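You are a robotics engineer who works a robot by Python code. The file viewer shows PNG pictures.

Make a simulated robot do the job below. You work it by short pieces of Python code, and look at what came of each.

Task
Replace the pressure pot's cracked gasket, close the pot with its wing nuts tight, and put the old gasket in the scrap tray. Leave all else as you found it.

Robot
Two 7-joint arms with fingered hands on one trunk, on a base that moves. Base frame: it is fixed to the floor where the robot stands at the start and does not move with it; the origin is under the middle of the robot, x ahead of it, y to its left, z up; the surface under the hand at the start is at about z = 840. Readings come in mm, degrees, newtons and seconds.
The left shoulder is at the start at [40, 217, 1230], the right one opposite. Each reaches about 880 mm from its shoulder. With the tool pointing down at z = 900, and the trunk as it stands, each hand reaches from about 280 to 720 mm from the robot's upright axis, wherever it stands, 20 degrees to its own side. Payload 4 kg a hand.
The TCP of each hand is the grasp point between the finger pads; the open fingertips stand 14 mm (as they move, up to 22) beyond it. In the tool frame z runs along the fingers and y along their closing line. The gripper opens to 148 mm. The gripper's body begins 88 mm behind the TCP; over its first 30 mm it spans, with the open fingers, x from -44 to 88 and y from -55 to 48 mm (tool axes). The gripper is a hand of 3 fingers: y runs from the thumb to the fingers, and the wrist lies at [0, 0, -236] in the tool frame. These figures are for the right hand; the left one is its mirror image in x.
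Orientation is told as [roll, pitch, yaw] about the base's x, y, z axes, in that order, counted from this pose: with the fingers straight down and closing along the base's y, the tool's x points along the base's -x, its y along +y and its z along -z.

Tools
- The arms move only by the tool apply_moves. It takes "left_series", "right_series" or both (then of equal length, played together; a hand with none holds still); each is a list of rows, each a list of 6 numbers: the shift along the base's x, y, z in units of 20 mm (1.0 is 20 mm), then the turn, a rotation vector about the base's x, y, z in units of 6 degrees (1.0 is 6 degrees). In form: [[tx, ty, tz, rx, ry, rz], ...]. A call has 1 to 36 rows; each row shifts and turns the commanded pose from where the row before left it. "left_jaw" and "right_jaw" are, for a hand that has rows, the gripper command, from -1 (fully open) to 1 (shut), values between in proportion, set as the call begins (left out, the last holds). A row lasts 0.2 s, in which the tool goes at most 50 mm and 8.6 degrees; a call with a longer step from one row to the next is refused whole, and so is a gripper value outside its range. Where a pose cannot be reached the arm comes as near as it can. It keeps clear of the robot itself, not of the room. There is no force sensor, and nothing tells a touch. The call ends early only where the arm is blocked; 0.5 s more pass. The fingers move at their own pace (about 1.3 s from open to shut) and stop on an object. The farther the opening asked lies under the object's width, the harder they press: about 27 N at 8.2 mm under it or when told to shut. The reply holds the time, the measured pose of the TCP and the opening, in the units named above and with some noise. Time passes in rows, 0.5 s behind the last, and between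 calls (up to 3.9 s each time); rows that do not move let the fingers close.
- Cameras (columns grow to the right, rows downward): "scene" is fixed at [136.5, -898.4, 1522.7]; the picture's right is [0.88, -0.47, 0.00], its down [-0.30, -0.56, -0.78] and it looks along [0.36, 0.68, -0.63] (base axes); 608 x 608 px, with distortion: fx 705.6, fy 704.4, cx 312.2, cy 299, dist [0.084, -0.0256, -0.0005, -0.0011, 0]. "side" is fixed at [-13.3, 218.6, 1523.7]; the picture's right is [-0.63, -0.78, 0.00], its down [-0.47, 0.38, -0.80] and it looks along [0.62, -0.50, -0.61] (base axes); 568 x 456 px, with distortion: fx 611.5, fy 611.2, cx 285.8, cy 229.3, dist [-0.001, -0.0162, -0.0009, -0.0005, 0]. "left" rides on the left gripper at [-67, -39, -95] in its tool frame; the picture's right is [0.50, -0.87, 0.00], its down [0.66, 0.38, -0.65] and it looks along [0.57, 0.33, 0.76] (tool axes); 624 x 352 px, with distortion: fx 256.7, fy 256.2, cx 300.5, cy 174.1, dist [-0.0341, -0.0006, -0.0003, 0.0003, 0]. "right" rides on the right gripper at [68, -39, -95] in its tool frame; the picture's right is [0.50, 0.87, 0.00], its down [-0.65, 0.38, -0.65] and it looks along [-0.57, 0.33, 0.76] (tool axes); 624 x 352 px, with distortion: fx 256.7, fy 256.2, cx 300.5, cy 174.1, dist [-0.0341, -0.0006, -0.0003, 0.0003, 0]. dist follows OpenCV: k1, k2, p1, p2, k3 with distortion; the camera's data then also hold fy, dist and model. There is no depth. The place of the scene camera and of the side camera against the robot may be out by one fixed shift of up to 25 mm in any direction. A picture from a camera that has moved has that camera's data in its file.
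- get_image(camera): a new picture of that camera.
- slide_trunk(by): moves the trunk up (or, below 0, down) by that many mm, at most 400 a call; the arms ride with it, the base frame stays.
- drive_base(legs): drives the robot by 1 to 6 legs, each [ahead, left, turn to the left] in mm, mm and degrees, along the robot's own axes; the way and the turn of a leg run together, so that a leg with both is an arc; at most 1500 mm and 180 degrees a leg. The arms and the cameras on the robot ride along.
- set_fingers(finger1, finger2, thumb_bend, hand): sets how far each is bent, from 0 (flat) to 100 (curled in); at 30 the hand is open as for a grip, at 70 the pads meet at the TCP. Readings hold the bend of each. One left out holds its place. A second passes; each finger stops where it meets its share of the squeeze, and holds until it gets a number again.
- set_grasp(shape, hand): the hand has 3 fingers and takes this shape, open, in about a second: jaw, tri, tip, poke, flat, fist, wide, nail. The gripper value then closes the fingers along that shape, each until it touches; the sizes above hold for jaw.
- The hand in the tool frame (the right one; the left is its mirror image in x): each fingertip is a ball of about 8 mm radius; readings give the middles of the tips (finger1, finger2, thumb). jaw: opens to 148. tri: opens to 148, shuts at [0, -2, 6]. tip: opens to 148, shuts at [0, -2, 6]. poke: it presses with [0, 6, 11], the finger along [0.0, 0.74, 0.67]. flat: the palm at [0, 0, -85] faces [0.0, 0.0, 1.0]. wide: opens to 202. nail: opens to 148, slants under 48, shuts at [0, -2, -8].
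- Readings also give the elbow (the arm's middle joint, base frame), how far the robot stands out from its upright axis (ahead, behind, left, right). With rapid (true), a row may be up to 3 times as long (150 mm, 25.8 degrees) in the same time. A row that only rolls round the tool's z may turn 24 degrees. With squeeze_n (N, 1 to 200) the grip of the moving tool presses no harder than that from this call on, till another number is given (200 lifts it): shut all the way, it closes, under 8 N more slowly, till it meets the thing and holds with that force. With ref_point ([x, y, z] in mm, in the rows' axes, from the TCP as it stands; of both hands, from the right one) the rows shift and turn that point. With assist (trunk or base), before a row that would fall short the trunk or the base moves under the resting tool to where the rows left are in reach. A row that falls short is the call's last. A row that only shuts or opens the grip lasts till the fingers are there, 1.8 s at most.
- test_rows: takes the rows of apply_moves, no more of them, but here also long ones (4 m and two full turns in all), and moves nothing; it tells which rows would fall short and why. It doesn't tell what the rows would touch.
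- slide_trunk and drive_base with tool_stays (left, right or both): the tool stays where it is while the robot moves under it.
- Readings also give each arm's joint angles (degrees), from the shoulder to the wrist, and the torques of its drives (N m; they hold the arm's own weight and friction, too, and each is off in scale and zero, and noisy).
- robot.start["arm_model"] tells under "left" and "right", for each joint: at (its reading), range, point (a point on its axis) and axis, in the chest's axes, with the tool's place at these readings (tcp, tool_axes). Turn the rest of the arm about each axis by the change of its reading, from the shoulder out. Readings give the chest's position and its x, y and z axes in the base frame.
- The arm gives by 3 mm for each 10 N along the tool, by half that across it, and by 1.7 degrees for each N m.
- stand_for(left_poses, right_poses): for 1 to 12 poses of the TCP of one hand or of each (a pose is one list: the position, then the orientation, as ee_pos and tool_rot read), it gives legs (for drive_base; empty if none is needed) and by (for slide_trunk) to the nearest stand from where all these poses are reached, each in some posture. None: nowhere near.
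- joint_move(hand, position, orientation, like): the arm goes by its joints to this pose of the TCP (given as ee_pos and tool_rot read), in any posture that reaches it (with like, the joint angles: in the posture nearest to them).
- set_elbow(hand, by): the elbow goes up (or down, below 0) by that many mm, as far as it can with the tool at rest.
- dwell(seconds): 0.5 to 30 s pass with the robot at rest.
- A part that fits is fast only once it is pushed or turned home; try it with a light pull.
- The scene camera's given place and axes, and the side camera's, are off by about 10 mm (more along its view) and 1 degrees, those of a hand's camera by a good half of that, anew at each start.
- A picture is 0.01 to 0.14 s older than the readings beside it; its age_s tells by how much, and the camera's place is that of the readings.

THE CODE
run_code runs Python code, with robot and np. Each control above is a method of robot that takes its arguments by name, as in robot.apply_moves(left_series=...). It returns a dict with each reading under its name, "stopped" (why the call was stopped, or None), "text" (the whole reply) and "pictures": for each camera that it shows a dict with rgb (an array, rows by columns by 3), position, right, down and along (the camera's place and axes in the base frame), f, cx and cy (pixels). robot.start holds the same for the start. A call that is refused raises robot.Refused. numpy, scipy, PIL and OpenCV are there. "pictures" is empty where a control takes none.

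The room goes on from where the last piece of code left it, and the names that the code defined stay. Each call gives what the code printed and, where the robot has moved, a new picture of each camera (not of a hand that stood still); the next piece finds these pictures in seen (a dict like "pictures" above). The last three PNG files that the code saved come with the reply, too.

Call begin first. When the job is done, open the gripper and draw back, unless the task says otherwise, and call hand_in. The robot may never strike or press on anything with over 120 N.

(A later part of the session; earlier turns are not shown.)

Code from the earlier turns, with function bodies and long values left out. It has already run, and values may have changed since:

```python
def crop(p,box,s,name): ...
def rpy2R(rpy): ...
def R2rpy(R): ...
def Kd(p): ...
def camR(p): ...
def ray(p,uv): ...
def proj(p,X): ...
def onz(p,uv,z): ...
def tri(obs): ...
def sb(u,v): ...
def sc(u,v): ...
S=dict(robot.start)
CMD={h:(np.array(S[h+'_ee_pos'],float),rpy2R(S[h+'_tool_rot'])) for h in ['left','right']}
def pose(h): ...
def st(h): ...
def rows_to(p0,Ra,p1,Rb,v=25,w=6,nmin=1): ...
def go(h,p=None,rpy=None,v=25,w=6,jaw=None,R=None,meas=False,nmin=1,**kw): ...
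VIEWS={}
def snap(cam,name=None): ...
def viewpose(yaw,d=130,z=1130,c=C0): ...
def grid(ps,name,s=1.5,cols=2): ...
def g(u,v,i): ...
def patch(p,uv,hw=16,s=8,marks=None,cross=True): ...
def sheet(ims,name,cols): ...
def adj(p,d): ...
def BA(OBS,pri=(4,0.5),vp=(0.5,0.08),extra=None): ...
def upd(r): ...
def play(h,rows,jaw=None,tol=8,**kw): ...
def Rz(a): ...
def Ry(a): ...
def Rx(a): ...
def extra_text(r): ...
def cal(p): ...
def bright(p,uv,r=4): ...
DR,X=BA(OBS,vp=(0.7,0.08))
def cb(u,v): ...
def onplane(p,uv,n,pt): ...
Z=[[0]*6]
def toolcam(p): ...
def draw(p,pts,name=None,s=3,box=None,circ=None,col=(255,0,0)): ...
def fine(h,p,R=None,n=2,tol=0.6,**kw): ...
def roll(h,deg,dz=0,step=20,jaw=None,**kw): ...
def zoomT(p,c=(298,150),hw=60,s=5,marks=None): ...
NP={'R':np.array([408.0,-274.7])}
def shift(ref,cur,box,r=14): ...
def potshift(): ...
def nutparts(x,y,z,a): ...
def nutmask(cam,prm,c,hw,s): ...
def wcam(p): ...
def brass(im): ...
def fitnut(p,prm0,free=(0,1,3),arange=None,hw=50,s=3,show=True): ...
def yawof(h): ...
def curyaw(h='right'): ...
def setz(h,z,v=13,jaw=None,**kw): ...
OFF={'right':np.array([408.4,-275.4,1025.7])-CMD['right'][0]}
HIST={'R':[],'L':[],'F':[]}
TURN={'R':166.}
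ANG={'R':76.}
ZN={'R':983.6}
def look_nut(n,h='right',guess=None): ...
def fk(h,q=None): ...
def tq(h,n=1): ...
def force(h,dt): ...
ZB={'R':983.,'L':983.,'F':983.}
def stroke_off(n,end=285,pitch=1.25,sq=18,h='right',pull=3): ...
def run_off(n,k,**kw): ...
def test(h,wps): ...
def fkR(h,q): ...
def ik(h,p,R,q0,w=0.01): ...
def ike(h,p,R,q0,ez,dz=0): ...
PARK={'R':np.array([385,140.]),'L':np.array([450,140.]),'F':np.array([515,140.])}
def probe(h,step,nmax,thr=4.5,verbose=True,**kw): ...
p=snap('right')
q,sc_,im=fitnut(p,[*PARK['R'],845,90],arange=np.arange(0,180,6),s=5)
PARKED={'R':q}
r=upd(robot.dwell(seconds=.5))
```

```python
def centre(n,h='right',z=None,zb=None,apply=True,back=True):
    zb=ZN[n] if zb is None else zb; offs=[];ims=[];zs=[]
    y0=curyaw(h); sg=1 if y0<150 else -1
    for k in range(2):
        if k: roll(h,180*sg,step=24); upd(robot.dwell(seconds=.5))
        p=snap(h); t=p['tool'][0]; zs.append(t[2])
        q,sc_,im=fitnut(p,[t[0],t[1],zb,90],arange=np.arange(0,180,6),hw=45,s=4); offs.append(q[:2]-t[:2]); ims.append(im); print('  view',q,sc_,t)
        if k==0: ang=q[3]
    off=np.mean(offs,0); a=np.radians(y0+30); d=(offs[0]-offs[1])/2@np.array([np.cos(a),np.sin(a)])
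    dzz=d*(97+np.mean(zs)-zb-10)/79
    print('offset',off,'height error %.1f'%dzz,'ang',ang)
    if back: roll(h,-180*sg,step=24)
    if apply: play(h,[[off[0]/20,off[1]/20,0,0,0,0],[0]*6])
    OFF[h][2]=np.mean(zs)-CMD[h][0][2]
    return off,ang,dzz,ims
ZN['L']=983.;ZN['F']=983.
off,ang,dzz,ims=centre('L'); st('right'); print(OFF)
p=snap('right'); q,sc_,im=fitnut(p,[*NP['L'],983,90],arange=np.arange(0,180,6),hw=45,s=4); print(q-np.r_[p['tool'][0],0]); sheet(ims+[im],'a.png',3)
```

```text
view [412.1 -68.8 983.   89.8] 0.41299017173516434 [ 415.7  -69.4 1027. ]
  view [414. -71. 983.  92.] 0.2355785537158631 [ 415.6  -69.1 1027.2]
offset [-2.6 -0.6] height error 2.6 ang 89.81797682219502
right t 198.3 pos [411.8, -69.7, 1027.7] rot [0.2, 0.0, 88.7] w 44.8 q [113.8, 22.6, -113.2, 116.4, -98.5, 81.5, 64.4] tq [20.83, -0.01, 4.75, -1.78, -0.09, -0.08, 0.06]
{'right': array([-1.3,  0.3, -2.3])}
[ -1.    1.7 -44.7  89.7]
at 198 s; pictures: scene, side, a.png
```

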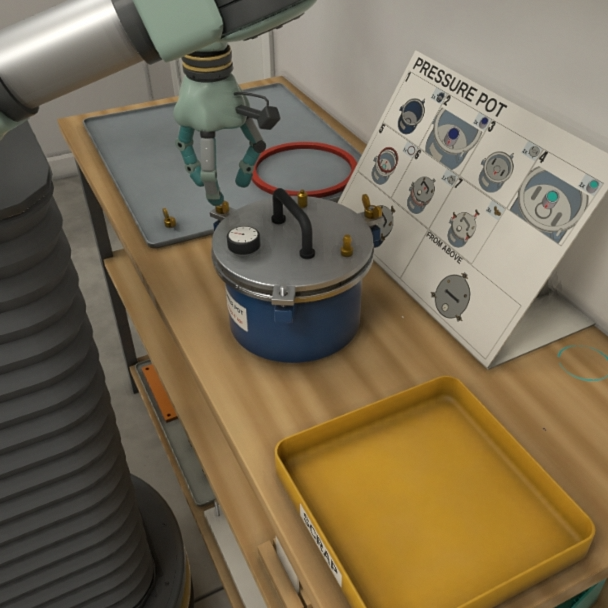

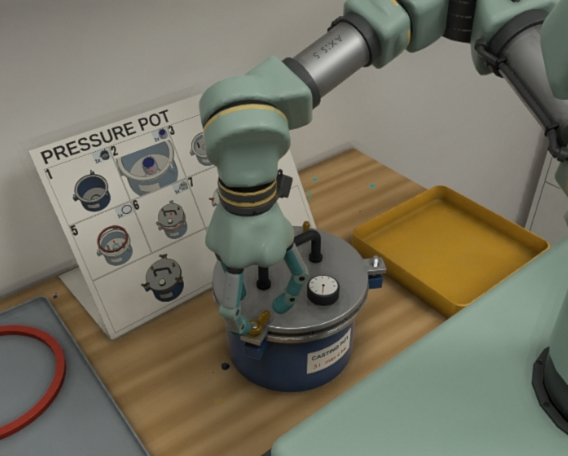

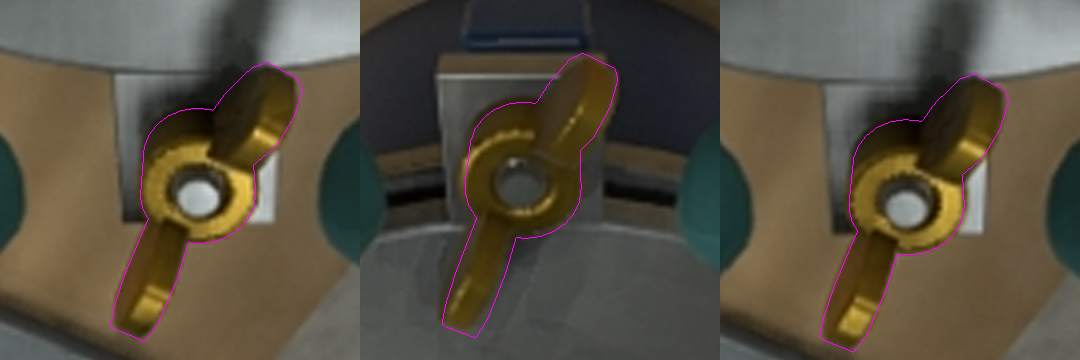

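```python
def stroke_off(n,end=285,pitch=1.25,sq=18,h='right',pull=2.5):
    a=(ANG[n]+10)%180-10
    d=a-curyaw(h)
    if abs(d)>1: roll(h,d)
    zg=max(ZB[n]+15.5,ZN[n]+13.5); setz(h,zg)
    play(h,Z,jaw=1,squeeze_n=sq); w=S[h+'_grip_width']
    dz=pitch*(end-a-10)/360; first=0
    if TURN[n]<1:
        first=48; tt=[]
        for i in range(6): roll(h,8,step=4); tt.append(S[h+'_joint torques'][6])
        print('break torque',tt)
    roll(h,end-a-first,dz=max(0,ZN[n]+dz+13.5-zg),step=16); w2=S[h+'_grip_width']
    ZN[n]+=dz
    t0=tq(h,2); z0=S[h+'_ee_pos'][2]; pe=snap(h); Fz=None
    if pull:
        play(h,[[0,0,pull/20,0,0,0],[0]*6]); t1=tq(h,2); Fz=force(h,t1-t0)[2]; z1=S[h+'_ee_pos'][2]; pe2=snap(h)
        if Fz>-2.5:
            print(n,'maybe free: Fz',Fz,'dz',z1-z0,'turn',TURN[n]+end-a-10,'w',w,w2); return None,pe,pe2
        play(h,[[0,0,-pull/20,0,0,0]])
    else: pe2=pe
    play(h,Z,jaw=0.4)
    setz(h,ZN[n]+42); roll(h,-190,step=24)
    q,q2,sc_,im,p=look_nut(n,h,guess=end-10-180)
    TURN[n]+=q[3]+180-a; ANG[n]=q[3]; ZN[n]=ZB[n]+pitch*TURN[n]/360
    HIST[n].append((TURN[n],q2[2])); print(n,'turn %.0f'%TURN[n],'w',w,w2,'Fz',None if Fz is None else round(Fz,1),'fit',q,'z %.1f'%q2[2],'sc %.2f'%sc_,S[h+'_ee_pos'],S[h+'_elbow'][2])
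    return im,pe,pe2
NP['L']=np.array([412.6,-69.8]); TURN['L']=0.; ANG['L']=89.5
run_off('L',3)
```

```text
break torque [-0.01, -0.07, -0.14, -0.21, 0.01, 0.01]
L turn 180 w 15.9 15.8 Fz -6.8 fit [410.6 -69.  983.6  89.2] z 988.1 sc 0.48 [411.6, -69.6, 1024.6] 1380.1
L turn 380 w 16.3 16.2 Fz -4.1 fit [411.5 -68.8 984.3 109.6] z 985.8 sc 0.36 [412.0, -69.6, 1025.4] 1401.7
L turn 552 w 14.8 14.9 Fz -5.4 fit [410.2 -68.  984.9 101.7] z 992.0 sc 0.44 [411.3, -70.3, 1027.8] 1425.9
pot px: side label [-0. -0.  1.] side lugL [-0.3  0.1  0.9] scene label [ 0. -0.  1.]
at 242 s; pictures: scene, right, side, a.png
```

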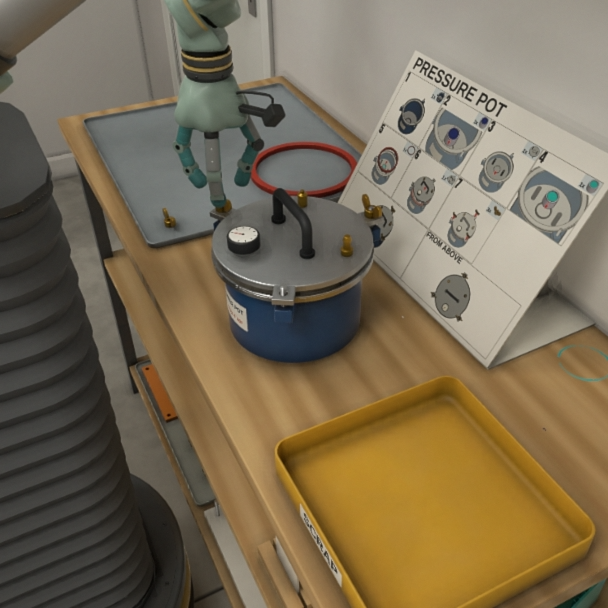

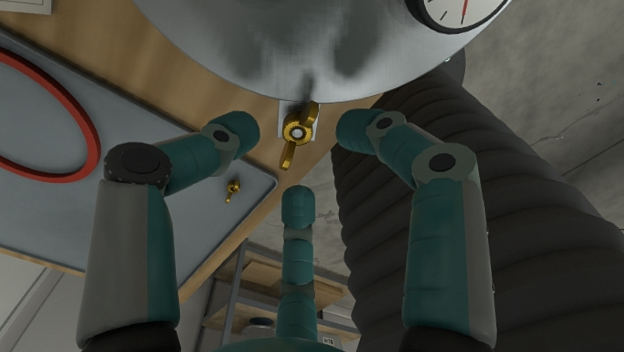

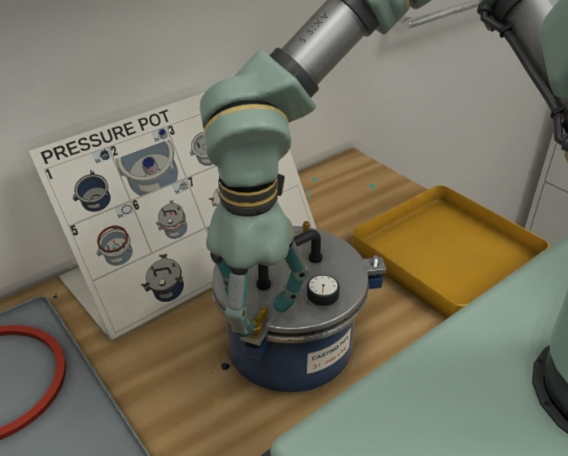

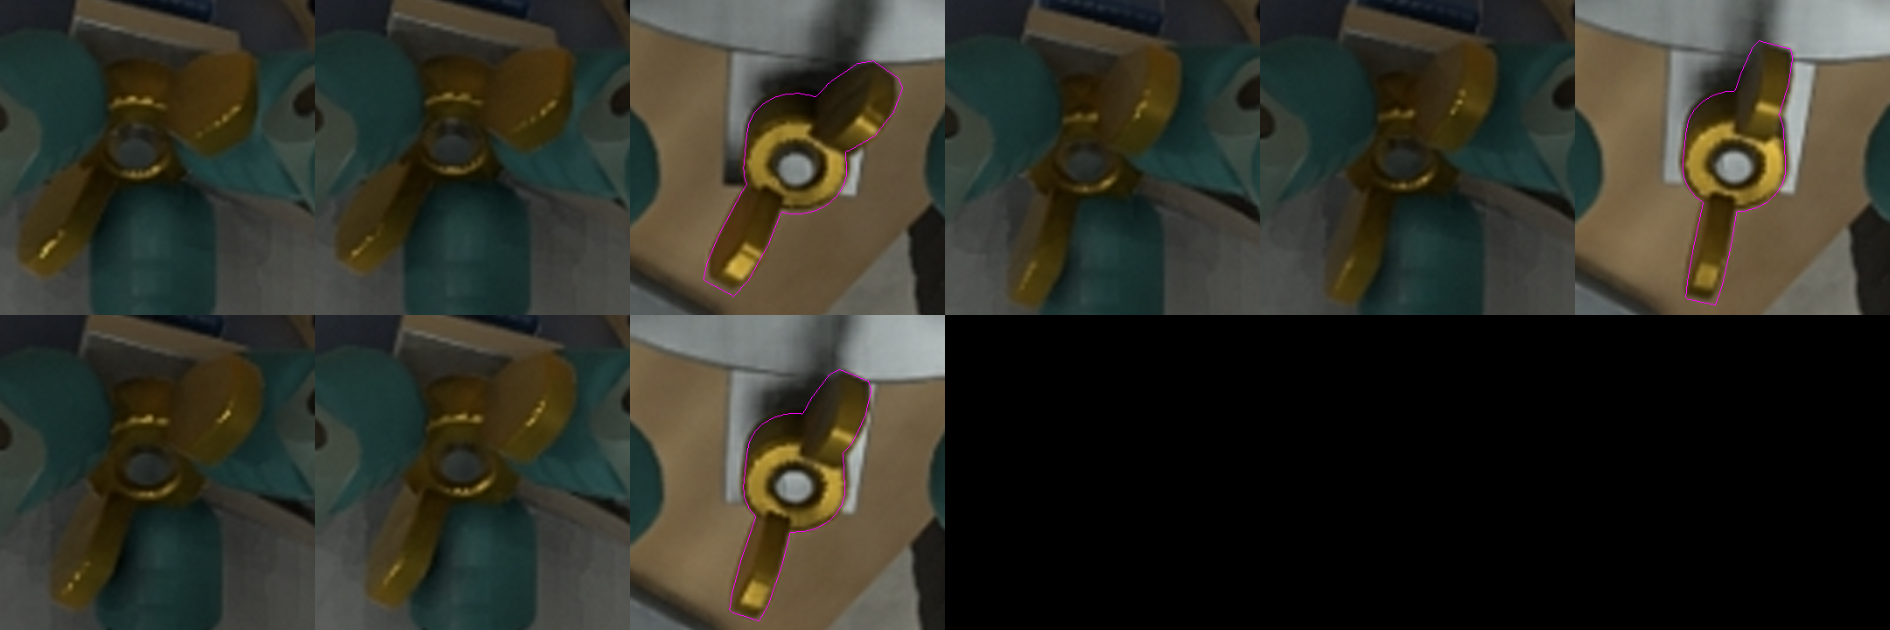

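```python
def elbow(h='right',z=1350,tol=25):
    e=S[h+'_elbow'][2]
    if abs(e-z)>tol: upd(robot.set_elbow(hand=h,by=float(z-e)))
elbow(); st('right')
off,ang,dzz,ims=centre('L'); ANG['L']=ang
run_off('L',4)
```

```text
right t 243.2 pos [411.6, -70.8, 1027.8] rot [0.3, -0.2, 95.4] w 43.9 q [112.2, 23.3, -111.4, 116.5, -100.4, 83.6, 57.6] tq [20.02, -0.57, 4.78, -1.41, -0.09, 0.02, 0.06]
  view [410.2 -68.1 984.9 101.8] 0.46871800563901056 [ 411.6  -70.8 1027.8]
  view [413.5 -71.  984.9 102.5] 0.30778770084460133 [ 412.4  -69.7 1027.6]
offset [-0.2  0.7] height error 3.9 ang 101.761979651224
L turn 732 w 14.4 14.4 Fz -3.9 fit [411.  -68.4 985.5 102. ] z 989.4 sc 0.46 [412.3, -69.4, 1026.5] 1366.7
L turn 913 w 14.0 16.1 Fz -6.3 fit [411.1 -68.8 986.1 102.7] z 990.0 sc 0.47 [412.3, -70.4, 1028.1] 1388.0
L maybe free: Fz -0.7877417444270839 dz 1.8000000000000682 turn 1085.4211652558547 w 16.1 15.6
pot px: side label [-0.  0.  1.] side lugL [-0.3  0.1  1. ] scene label [ 0. -0.  1.]
at 283 s; pictures: scene, right, side, a.png
```

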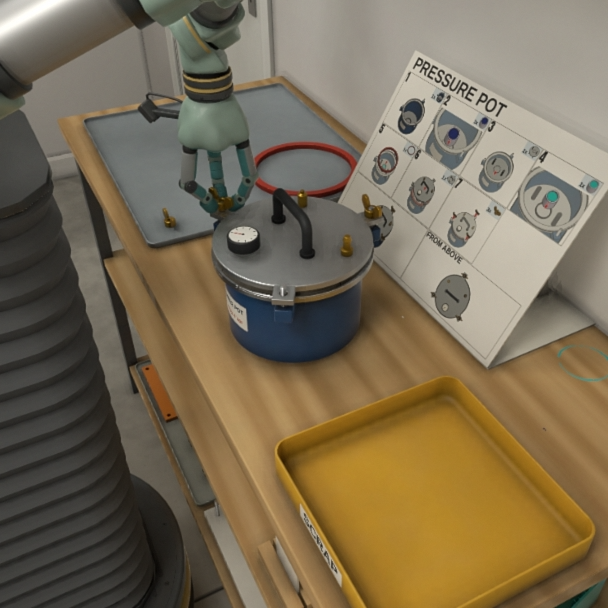

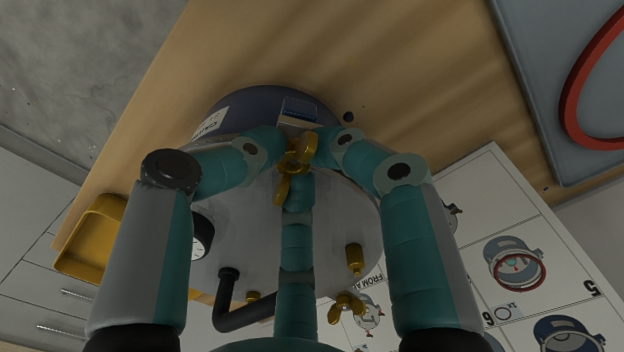

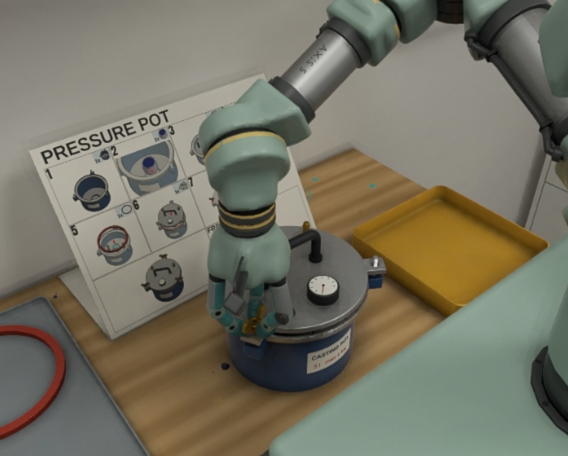

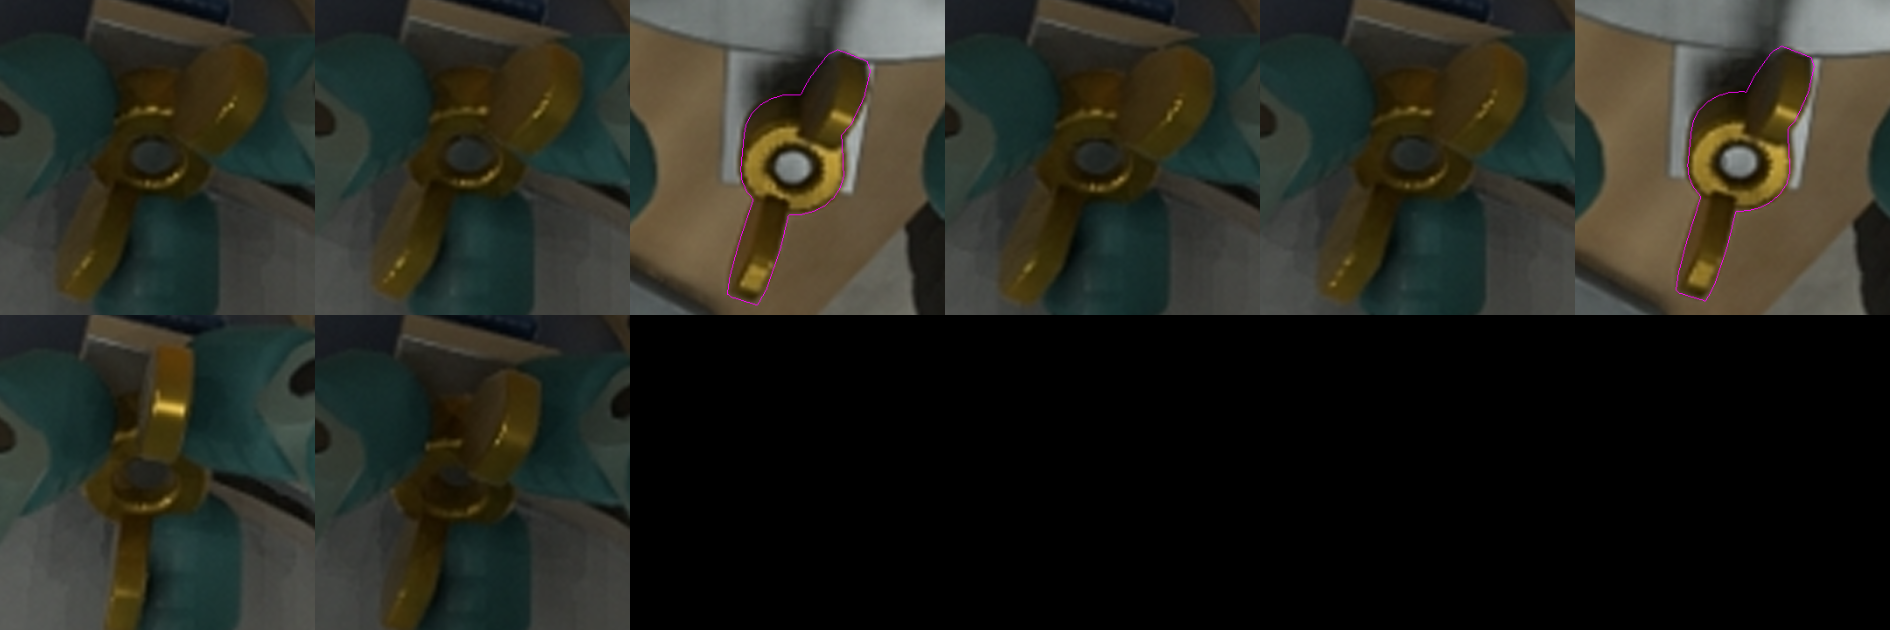

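```python
def liftoff(h='right'):
    t0=tq(h); 
    for i in range(4):
        play(h,[[0,0,2/20,0,0,0]]*2); F=force(h,tq(h)-t0); print('lift',S[h+'_ee_pos'][2],F)
        if F[2]<-9: raise RuntimeError('still held')
    play(h,[[0,0,10/20,0,0,0]]*2)
    return snap(h)
pa=liftoff(); sheet([patch(pa,(298,140),70,6,cross=False)],'a.png',1); print(S['right_grip_width'],S['right_fingertips'])
```

```text
lift 1006.3 [ 0.3  1.8 -2.8  0. ]
lift 1010.1 [-1.6 -3.4  2.4 -0. ]
lift 1013.5 [-1.5 -3.1  0.   0. ]
lift 1016.9 [-1.4 -3.2  0.7  0. ]
15.5 [[10.4, 6.0, 6.2], [-13.8, 6.5, 5.2], [0.1, -14.9, 4.5]]
at 287 s; pictures: scene, right, side, a.png
```

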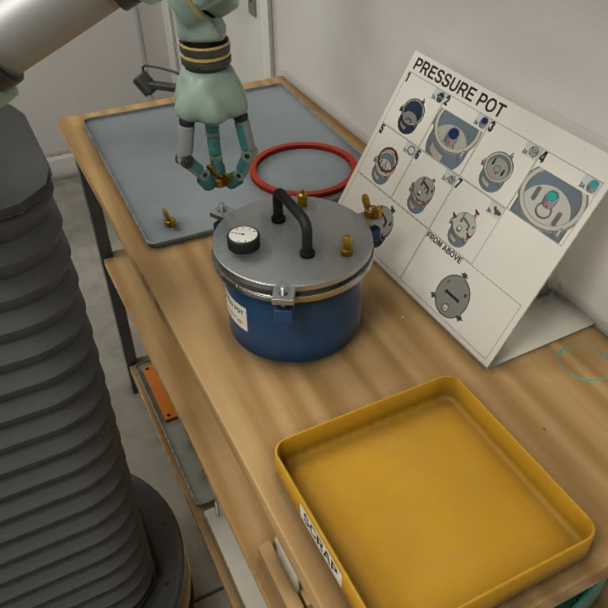

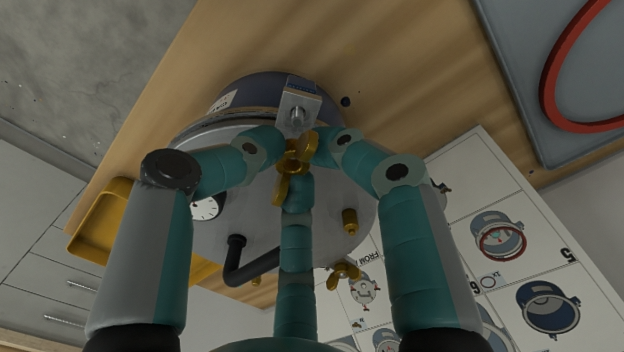

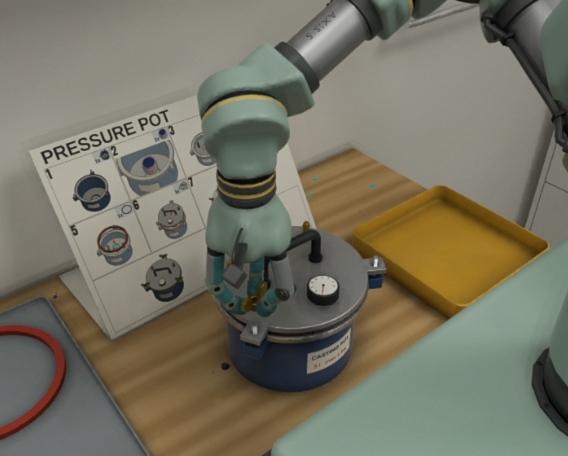

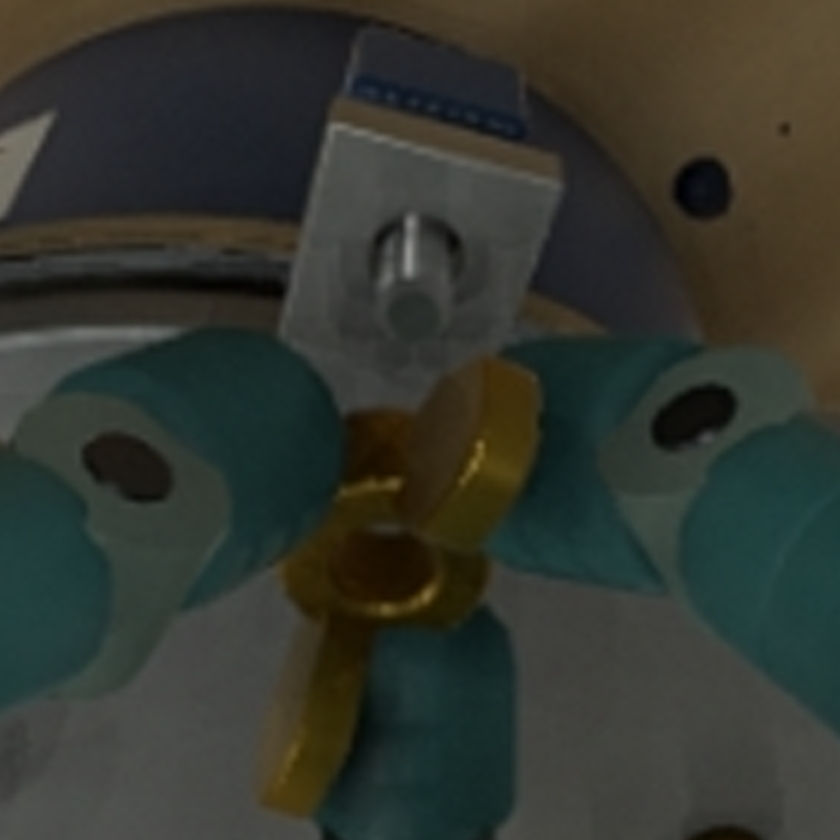

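```python
def park(n,h='right'):
    setz(h,1075,v=20); roll(h,90-curyaw(h),step=16); elbow(h,1380)
    go(h,[*PARK[n],1075],[0,0,90]); print(S[h+'_elbow'])
    go(h,[*PARK[n],950],[0,0,90],v=20); print(S[h+'_elbow'])
    if S[h+'_elbow'][2]<1240: raise RuntimeError('elbow low')
    go(h,[*PARK[n],878],[0,0,90],v=12); fine(h,[*PARK[n],878],rpy2R([0,0,90]),n=1); st(h)
    play(h,[[0,0,-6/20,0,0,0]]*2)
    out=probe(h,-1.5,8,thr=3.5)
    play(h,[[0,0,.7/20,0,0,0]]); play(h,Z,jaw=0.4); play(h,[[0,0,9/20,0,0,0]]*3)
    p=snap(h); q,sc_,im=fitnut(p,[*PARK[n],848,90],arange=np.arange(0,180,6),hw=45,s=4); print(q,sc_); PARKED[n]=q
    go(h,[*PARK[n],1075],[0,0,90]); return im
im=park('L')
go('right',[*NP['F'],1075],[0,0,89]); go('right',[*NP['F'],1027],[0,0,89],v=12); fine('right',[*NP['F'],1027],rpy2R([0,0,89]),n=1); st('right'); print(S['right_elbow'])
sheet([im],'a.png',1)
```

```text
[369.6, -126.2, 1353.9]
[388.2, -119.7, 1279.3]
right t 298.6 pos [448.9, 139.3, 878.1] rot [-0.3, -0.3, 89.8] w 15.6 q [91.9, -11.5, -115.4, 76.0, -103.5, 76.8, 64.0] tq [23.07, 0.35, 4.81, -1.36, -0.05, -0.09, 0.05]
[[865.5 862.7  -0.2  -0.5   1.4]
 [864.  861.4  -0.3  -0.4   0.8]
 [862.5 860.5   0.4   0.3   0.5]
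 [861.  859.    0.7  -0.4   3.1]
 [859.5 858.7   0.2  -0.3   6.2]]
[453.  136.5 848.  101.4] 0.4232909317610558
right t 314.2 pos [585.3, -175.2, 1028.5] rot [0.1, -0.2, 88.9] w 44.2 q [108.3, 25.6, -117.2, 77.0, -95.7, 90.2, 19.3] tq [25.58, -0.59, 4.95, -2.42, 0.05, 0.06, 0.07]
[368.2, -351.1, 1322.8]
at 314 s; pictures: scene, right, side, a.png
```

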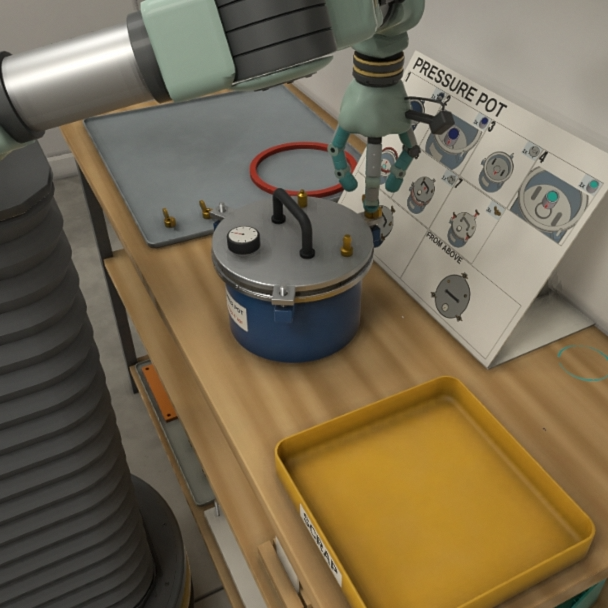

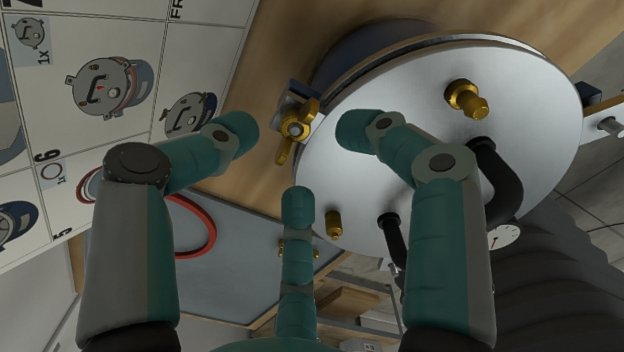

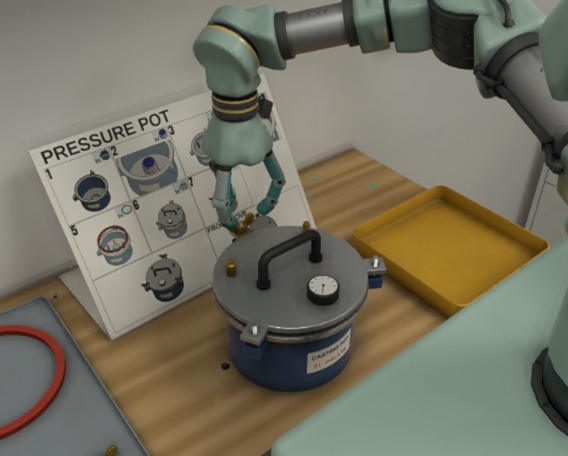

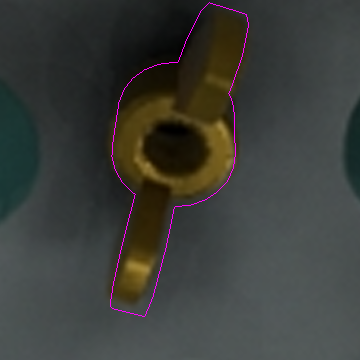

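```python
roll('right',-12)
off,ang,dzz,ims=centre('F'); ANG['F']=ang; TURN['F']=0.; NP['F']=np.array(S['right_ee_pos'][:2]); print(NP,OFF)
run_off('F',3,end=262)
```

```text
view [ 587.6 -173.7  983.    90.1] 0.391732357217958 [ 585.5 -175.5 1028.2]
  view [ 588.8 -177.2  983.    90.2] 0.3567009384673983 [ 585.8 -175.3 1028.4]
offset [ 2.5 -0.1] height error 3.2 ang 90.10819087177919
{'R': array([ 408. , -274.7]), 'L': array([412.6, -69.8]), 'F': array([ 590.1, -174.7])} {'right': array([-1.3,  0.3, -2.1])}
break torque [0.02, -0.01, 0.0, -0.11, -0.1, -0.09]
F turn 151 w 16.9 16.4 Fz -3.3 fit [ 588.  -173.9  983.6   61.5] z 987.7 sc 0.41 [587.7, -176.7, 1025.3] 1321.3
F turn 342 w 14.0 13.3 Fz -3.9 fit [ 587.7 -175.4  984.2   72.1] z 987.9 sc 0.41 [587.4, -176.4, 1024.7] 1328.2
F turn 522 w 16.1 16.0 Fz -3.4 fit [ 588.5 -173.5  984.8   72.3] z 988.4 sc 0.44 [589.3, -176.8, 1027.0] 1330.4
pot px: side label [0.1 0.1 1. ] side lugL [-0.2 -0.1  1. ] scene label [-0.  0.  1.]
at 367 s; pictures: scene, right, side, a.png
```

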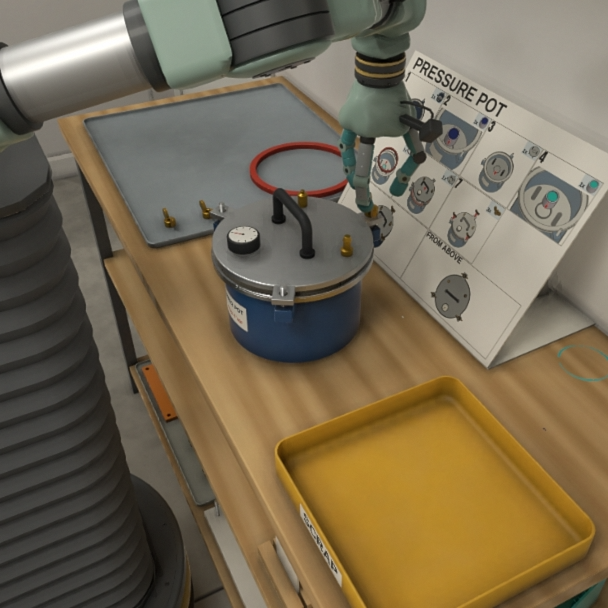

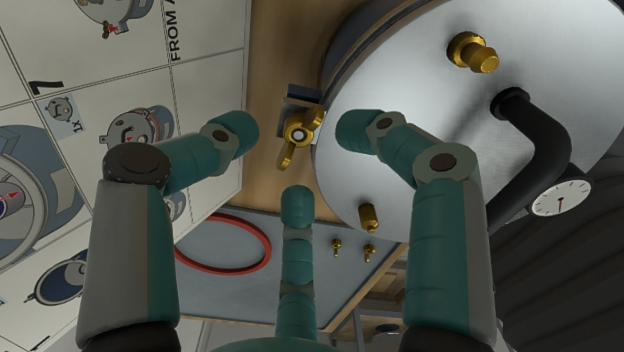

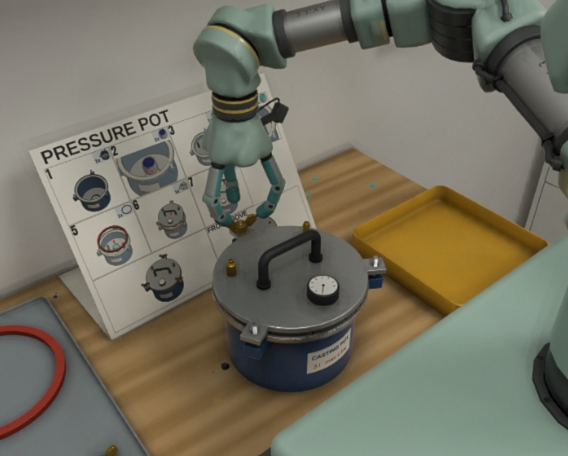

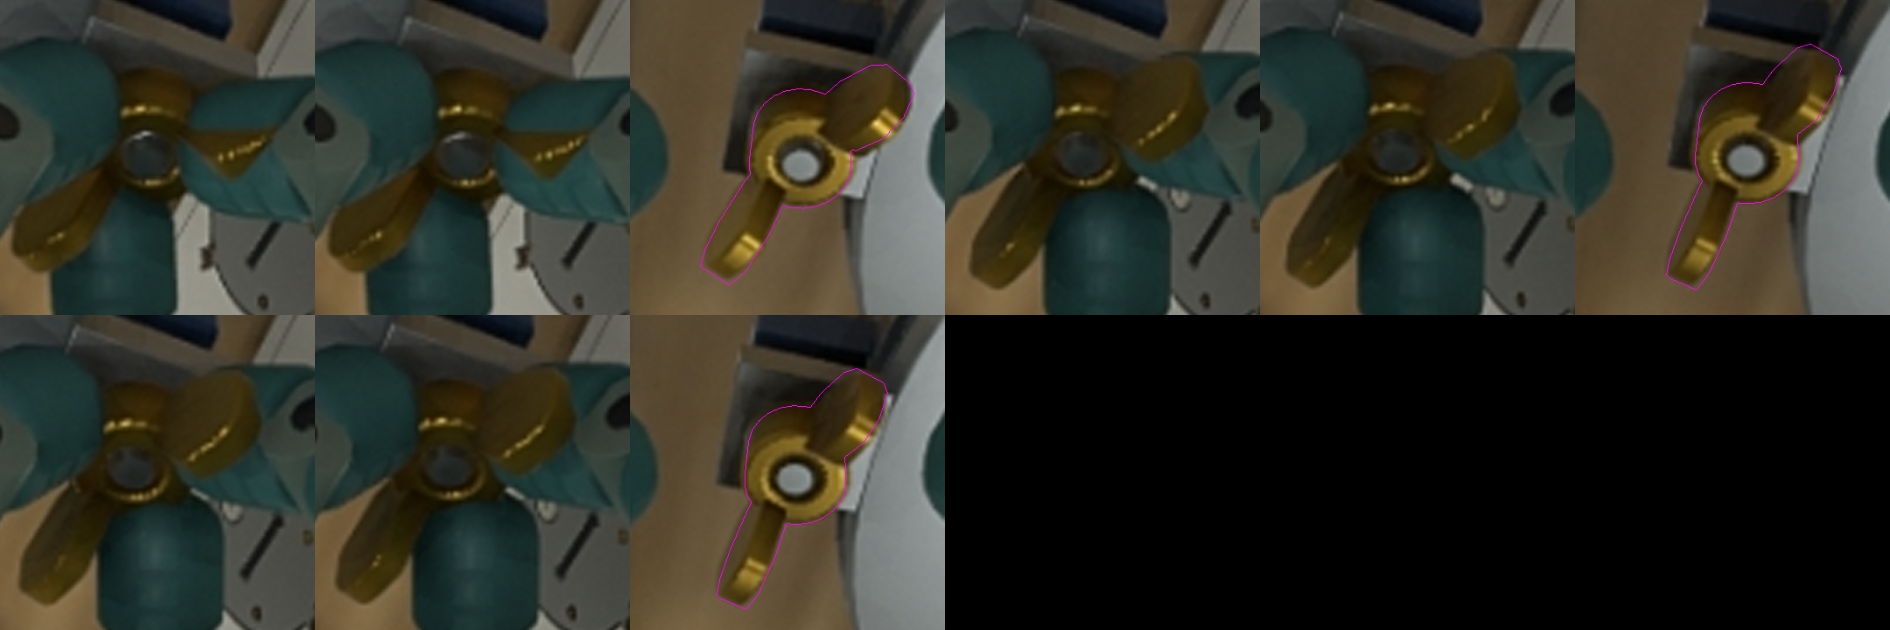

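```python
OFF['right'][2]=-1.3
run_off('F',5,end=264)
```

```text
F turn 703 w 16.6 15.1 Fz -4.6 fit [ 588.8 -175.9  985.4   73. ] z 985.9 sc 0.40 [588.6, -176.8, 1025.1] 1335.3
F turn 876 w 17.4 14.2 Fz -5.0 fit [ 588.  -173.1  986.1   66.5] z 991.0 sc 0.44 [588.6, -176.1, 1028.3] 1337.7
F turn 1063 w 14.3 12.5 Fz -3.3 fit [ 586.  -174.6  986.7   72.9] z 994.8 sc 0.42 [585.6, -176.3, 1028.2] 1342.2
F maybe free: Fz -0.551492244991598 dz 2.2999999999999545 turn 1243.8918091282208 w 16.8 16.9
pot px: side label [0.1 0.1 1. ] side lugL [-0.3 -0.   1. ] scene label [-0.1  0.1  1. ]
at 413 s; pictures: scene, right, side, a.png
```

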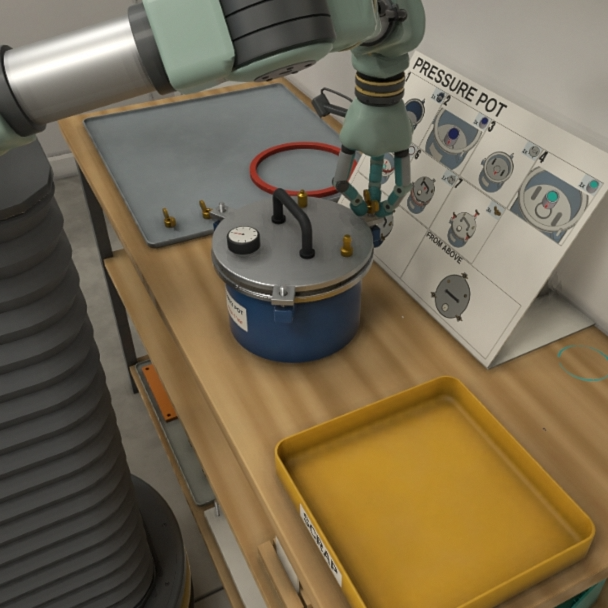

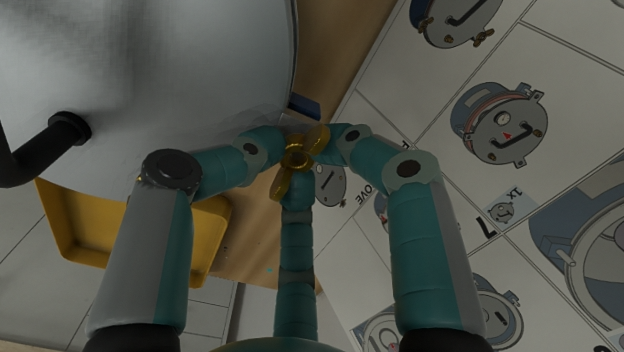

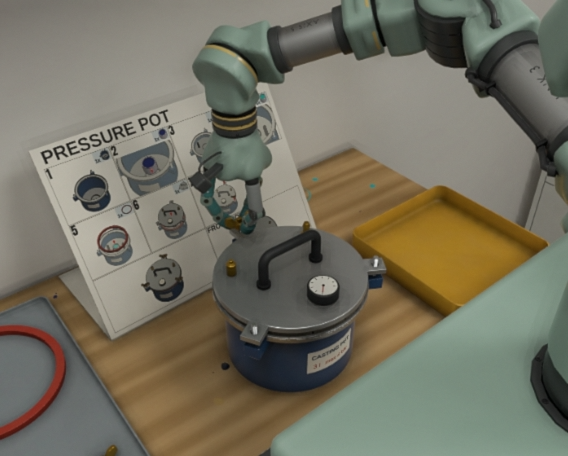

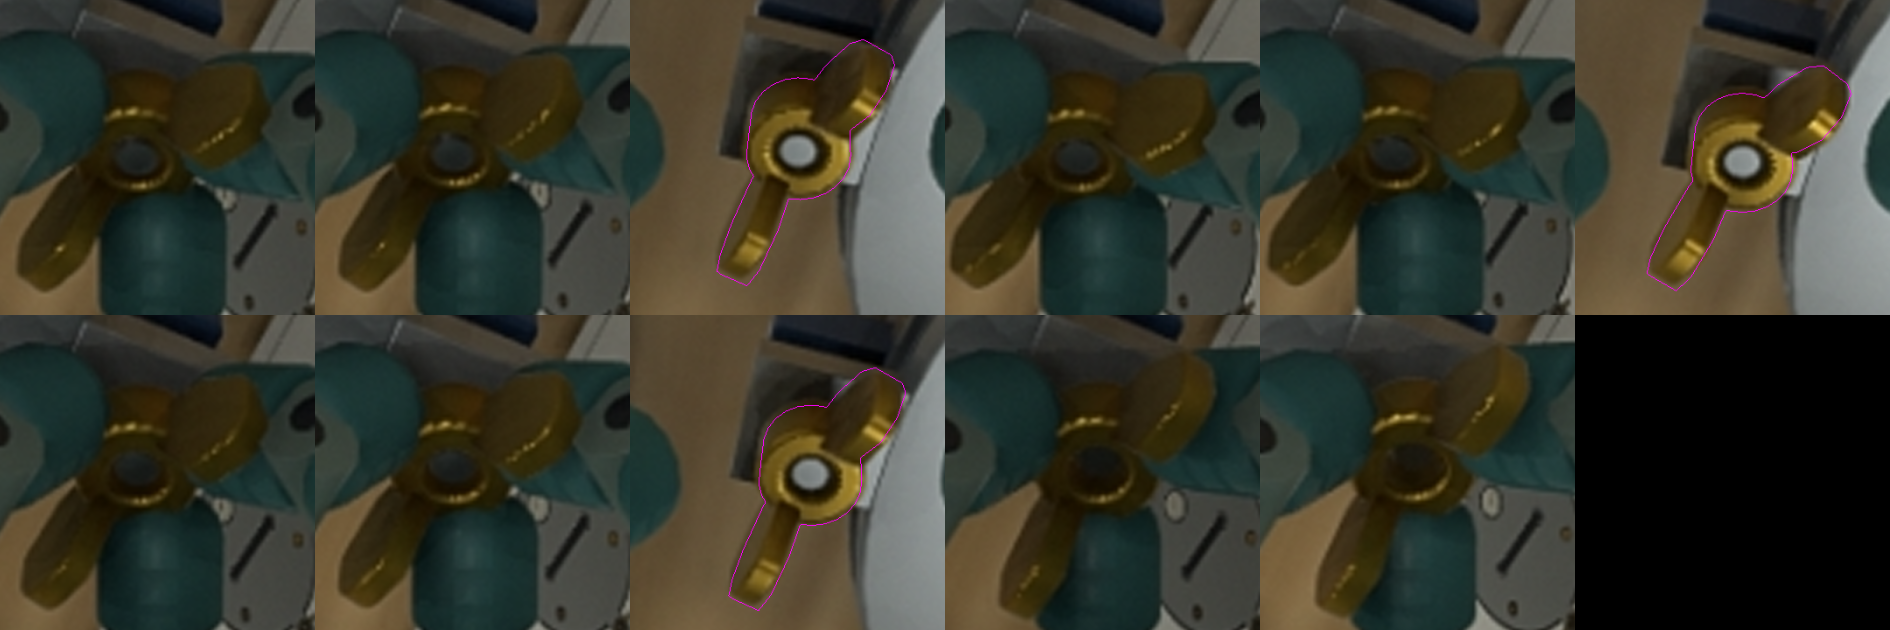

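```python
pa=liftoff(); sheet([patch(pa,(298,140),70,6,cross=False)],'a.png',1); print(S['right_grip_width'],S['right_fingertips'])
```

```text
lift 1005.6 [ 0.3 -0.2 -0.1 -0. ]
lift 1011.1 [-3.4  2.3  1.5  0. ]
lift 1016.0 [-3.4  2.4  1.1 -0. ]
lift 1018.6 [-2.9  2.5  0.3 -0.1]
17.9 [[14.0, 6.0, 5.3], [-10.0, 4.5, 4.8], [-0.1, -15.5, 4.9]]
at 418 s; pictures: scene, right, side, a.png
```

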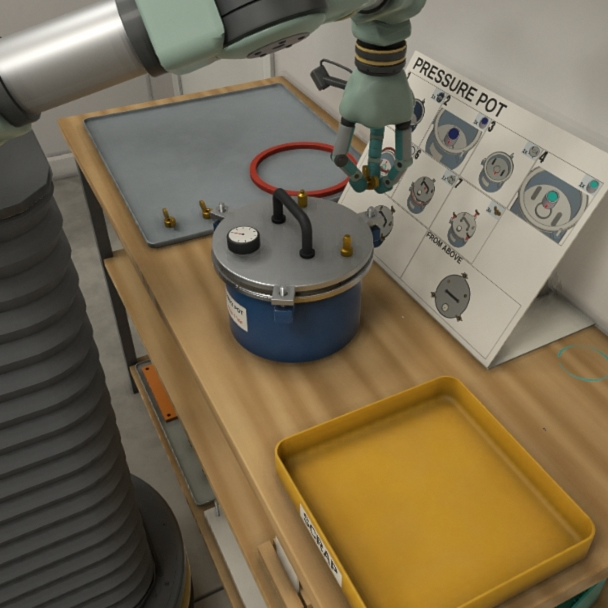

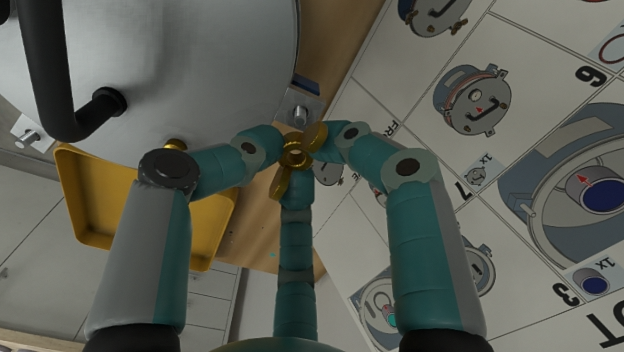

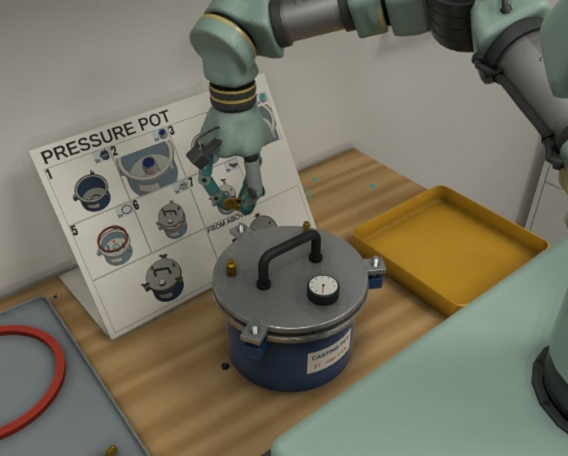

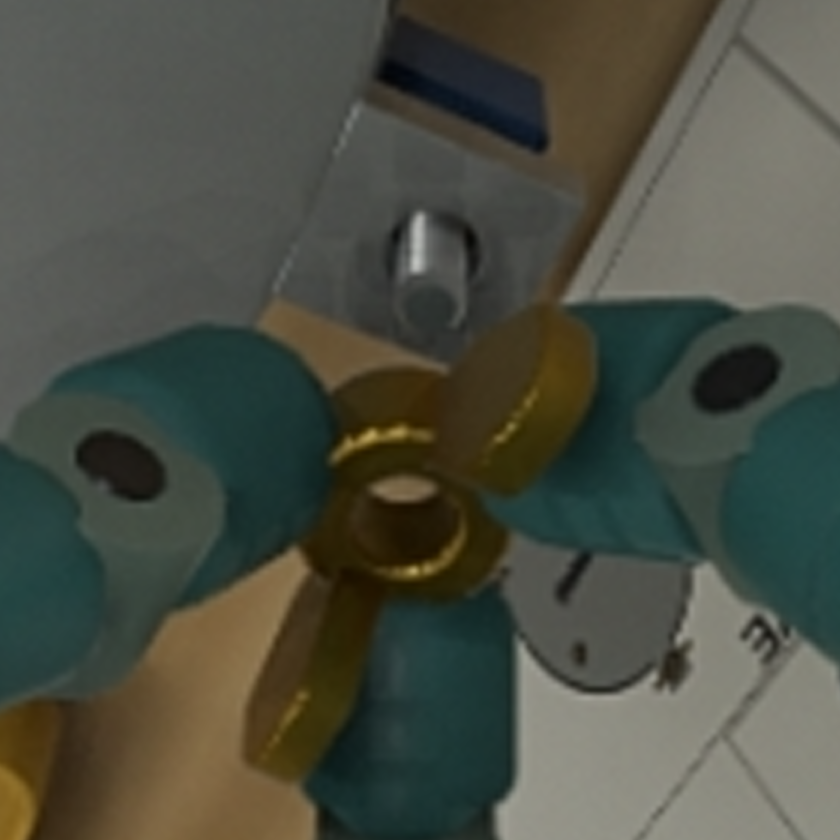

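```python
def park(n,h='right'):
    setz(h,1075,v=20); roll(h,90-curyaw(h),step=16); elbow(h,1360)
    go(h,[470,-20,1075],[0,0,90]); elbow(h,1380)
    go(h,[*PARK[n],1075],[0,0,90]); print(S[h+'_elbow'])
    go(h,[*PARK[n],950],[0,0,90],v=20); print(S[h+'_elbow'])
    if S[h+'_elbow'][2]<1200: raise RuntimeError('elbow low')
    go(h,[*PARK[n],880],[0,0,90],v=12); fine(h,[*PARK[n],880],rpy2R([0,0,90]),n=1); st(h)
    play(h,[[0,0,-6/20,0,0,0]]*2)
    out=probe(h,-1.5,9,thr=3.5)
    play(h,[[0,0,.7/20,0,0,0]]); play(h,Z,jaw=0.4); play(h,[[0,0,9/20,0,0,0]]*3)
    p=snap(h); q,sc_,im=fitnut(p,[*PARK[n],848,90],arange=np.arange(0,180,6),hw=45,s=4); print(q,sc_); PARKED[n]=q
    go(h,[*PARK[n],1075],[0,0,90]); return im
im=park('F'); sheet([im],'a.png',1)
```

```text
[364.0, -96.4, 1353.2]
[382.6, -96.5, 1277.9]
right t 430.2 pos [514.3, 139.7, 880.0] rot [0.2, 0.0, 89.8] w 18.2 q [92.7, -16.4, -121.4, 55.9, -90.0, 77.1, 45.3] tq [24.86, 0.54, 3.75, -2.48, -0.07, -0.12, 0.08]
[[868.2 865.3  -0.1  -0.2   0.7]
 [866.7 865.1  -0.2  -0.4   0.9]
 [865.2 863.4   0.4   0.4  -0.4]
 [863.7 860.9  -0.1  -0.3   0.6]
 [862.2 860.1  -0.1  -0.3   0.6]
 [860.7 857.3  -0.2  -0.6   2.1]
 [859.2 857.2  -0.1  -0.7   3.8]]
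[518.8 137.9 848.   90.3] 0.3677378792034051
at 440 s; pictures: scene, right, side, a.png
```

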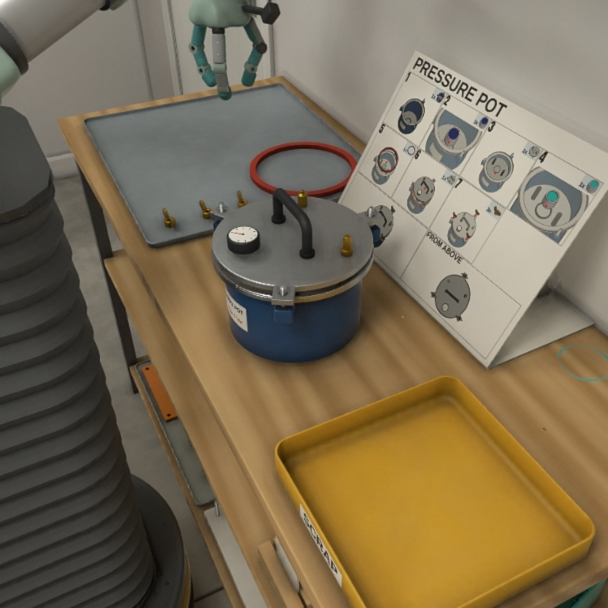

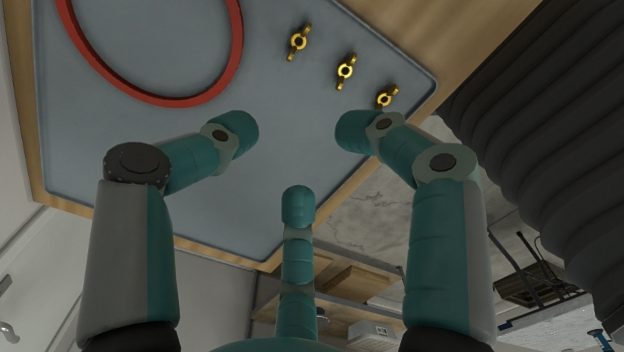

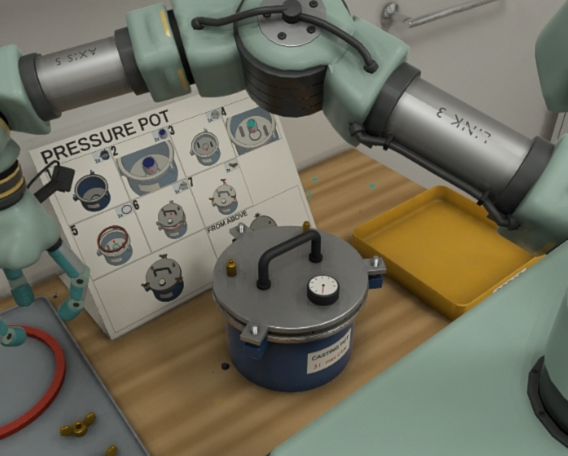

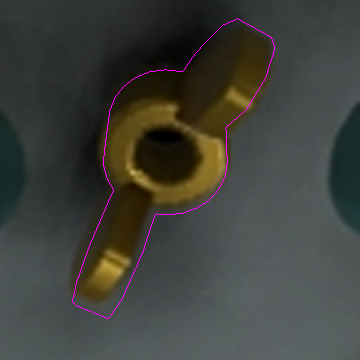

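```python
play('right',Z,jaw=-1)
snap('right','g1')
go('right',[520,120,1075],[0,0,0],w=8); upd(robot.dwell(seconds=.5)); snap('right','g2'); st('right')
go('right',[520,130,980],[0,0,0]); upd(robot.dwell(seconds=.5)); snap('right','g3'); st('right')
go('right',[500,100,1130],[0,0,0])
go('right',[470,-175,1140],[0,0,90],w=8)
go('right',[460,-175,1130],R=Ry(-38)@rpy2R([0,0,150]),w=8); upd(robot.dwell(seconds=0.5)); st('right'); snap('right','top0')
grid([VIEWS[k] for k in ['g1','g2','g3','top0']],'a.png')
```

```text
right t 445.2 pos [519.5, 120.6, 1072.6] rot [-0.2, 0.2, 0.4] w 147.5 q [114.3, -12.2, -116.9, 60.2, -79.8, 91.9, 124.3] tq [23.15, 2.69, 3.37, -4.16, 0.04, 0.05, 0.02]
right t 447.0 pos [520.9, 130.9, 977.6] rot [-0.2, 0.2, 0.5] w 147.5 q [104.6, -14.3, -119.9, 59.9, -83.2, 83.0, 130.5] tq [23.95, 2.19, 3.85, -3.48, 0.06, 0.05, 0.03]
right t 454.8 pos [459.1, -174.6, 1127.8] rot [-21.5, 32.2, 143.9] w 147.5 q [137.1, 38.4, -126.3, 140.3, -131.8, 76.9, 22.4] tq [14.97, -2.77, 3.96, -3.22, -0.57, -0.1, 0.08]
at 455 s; pictures: scene, right, side, a.png
```

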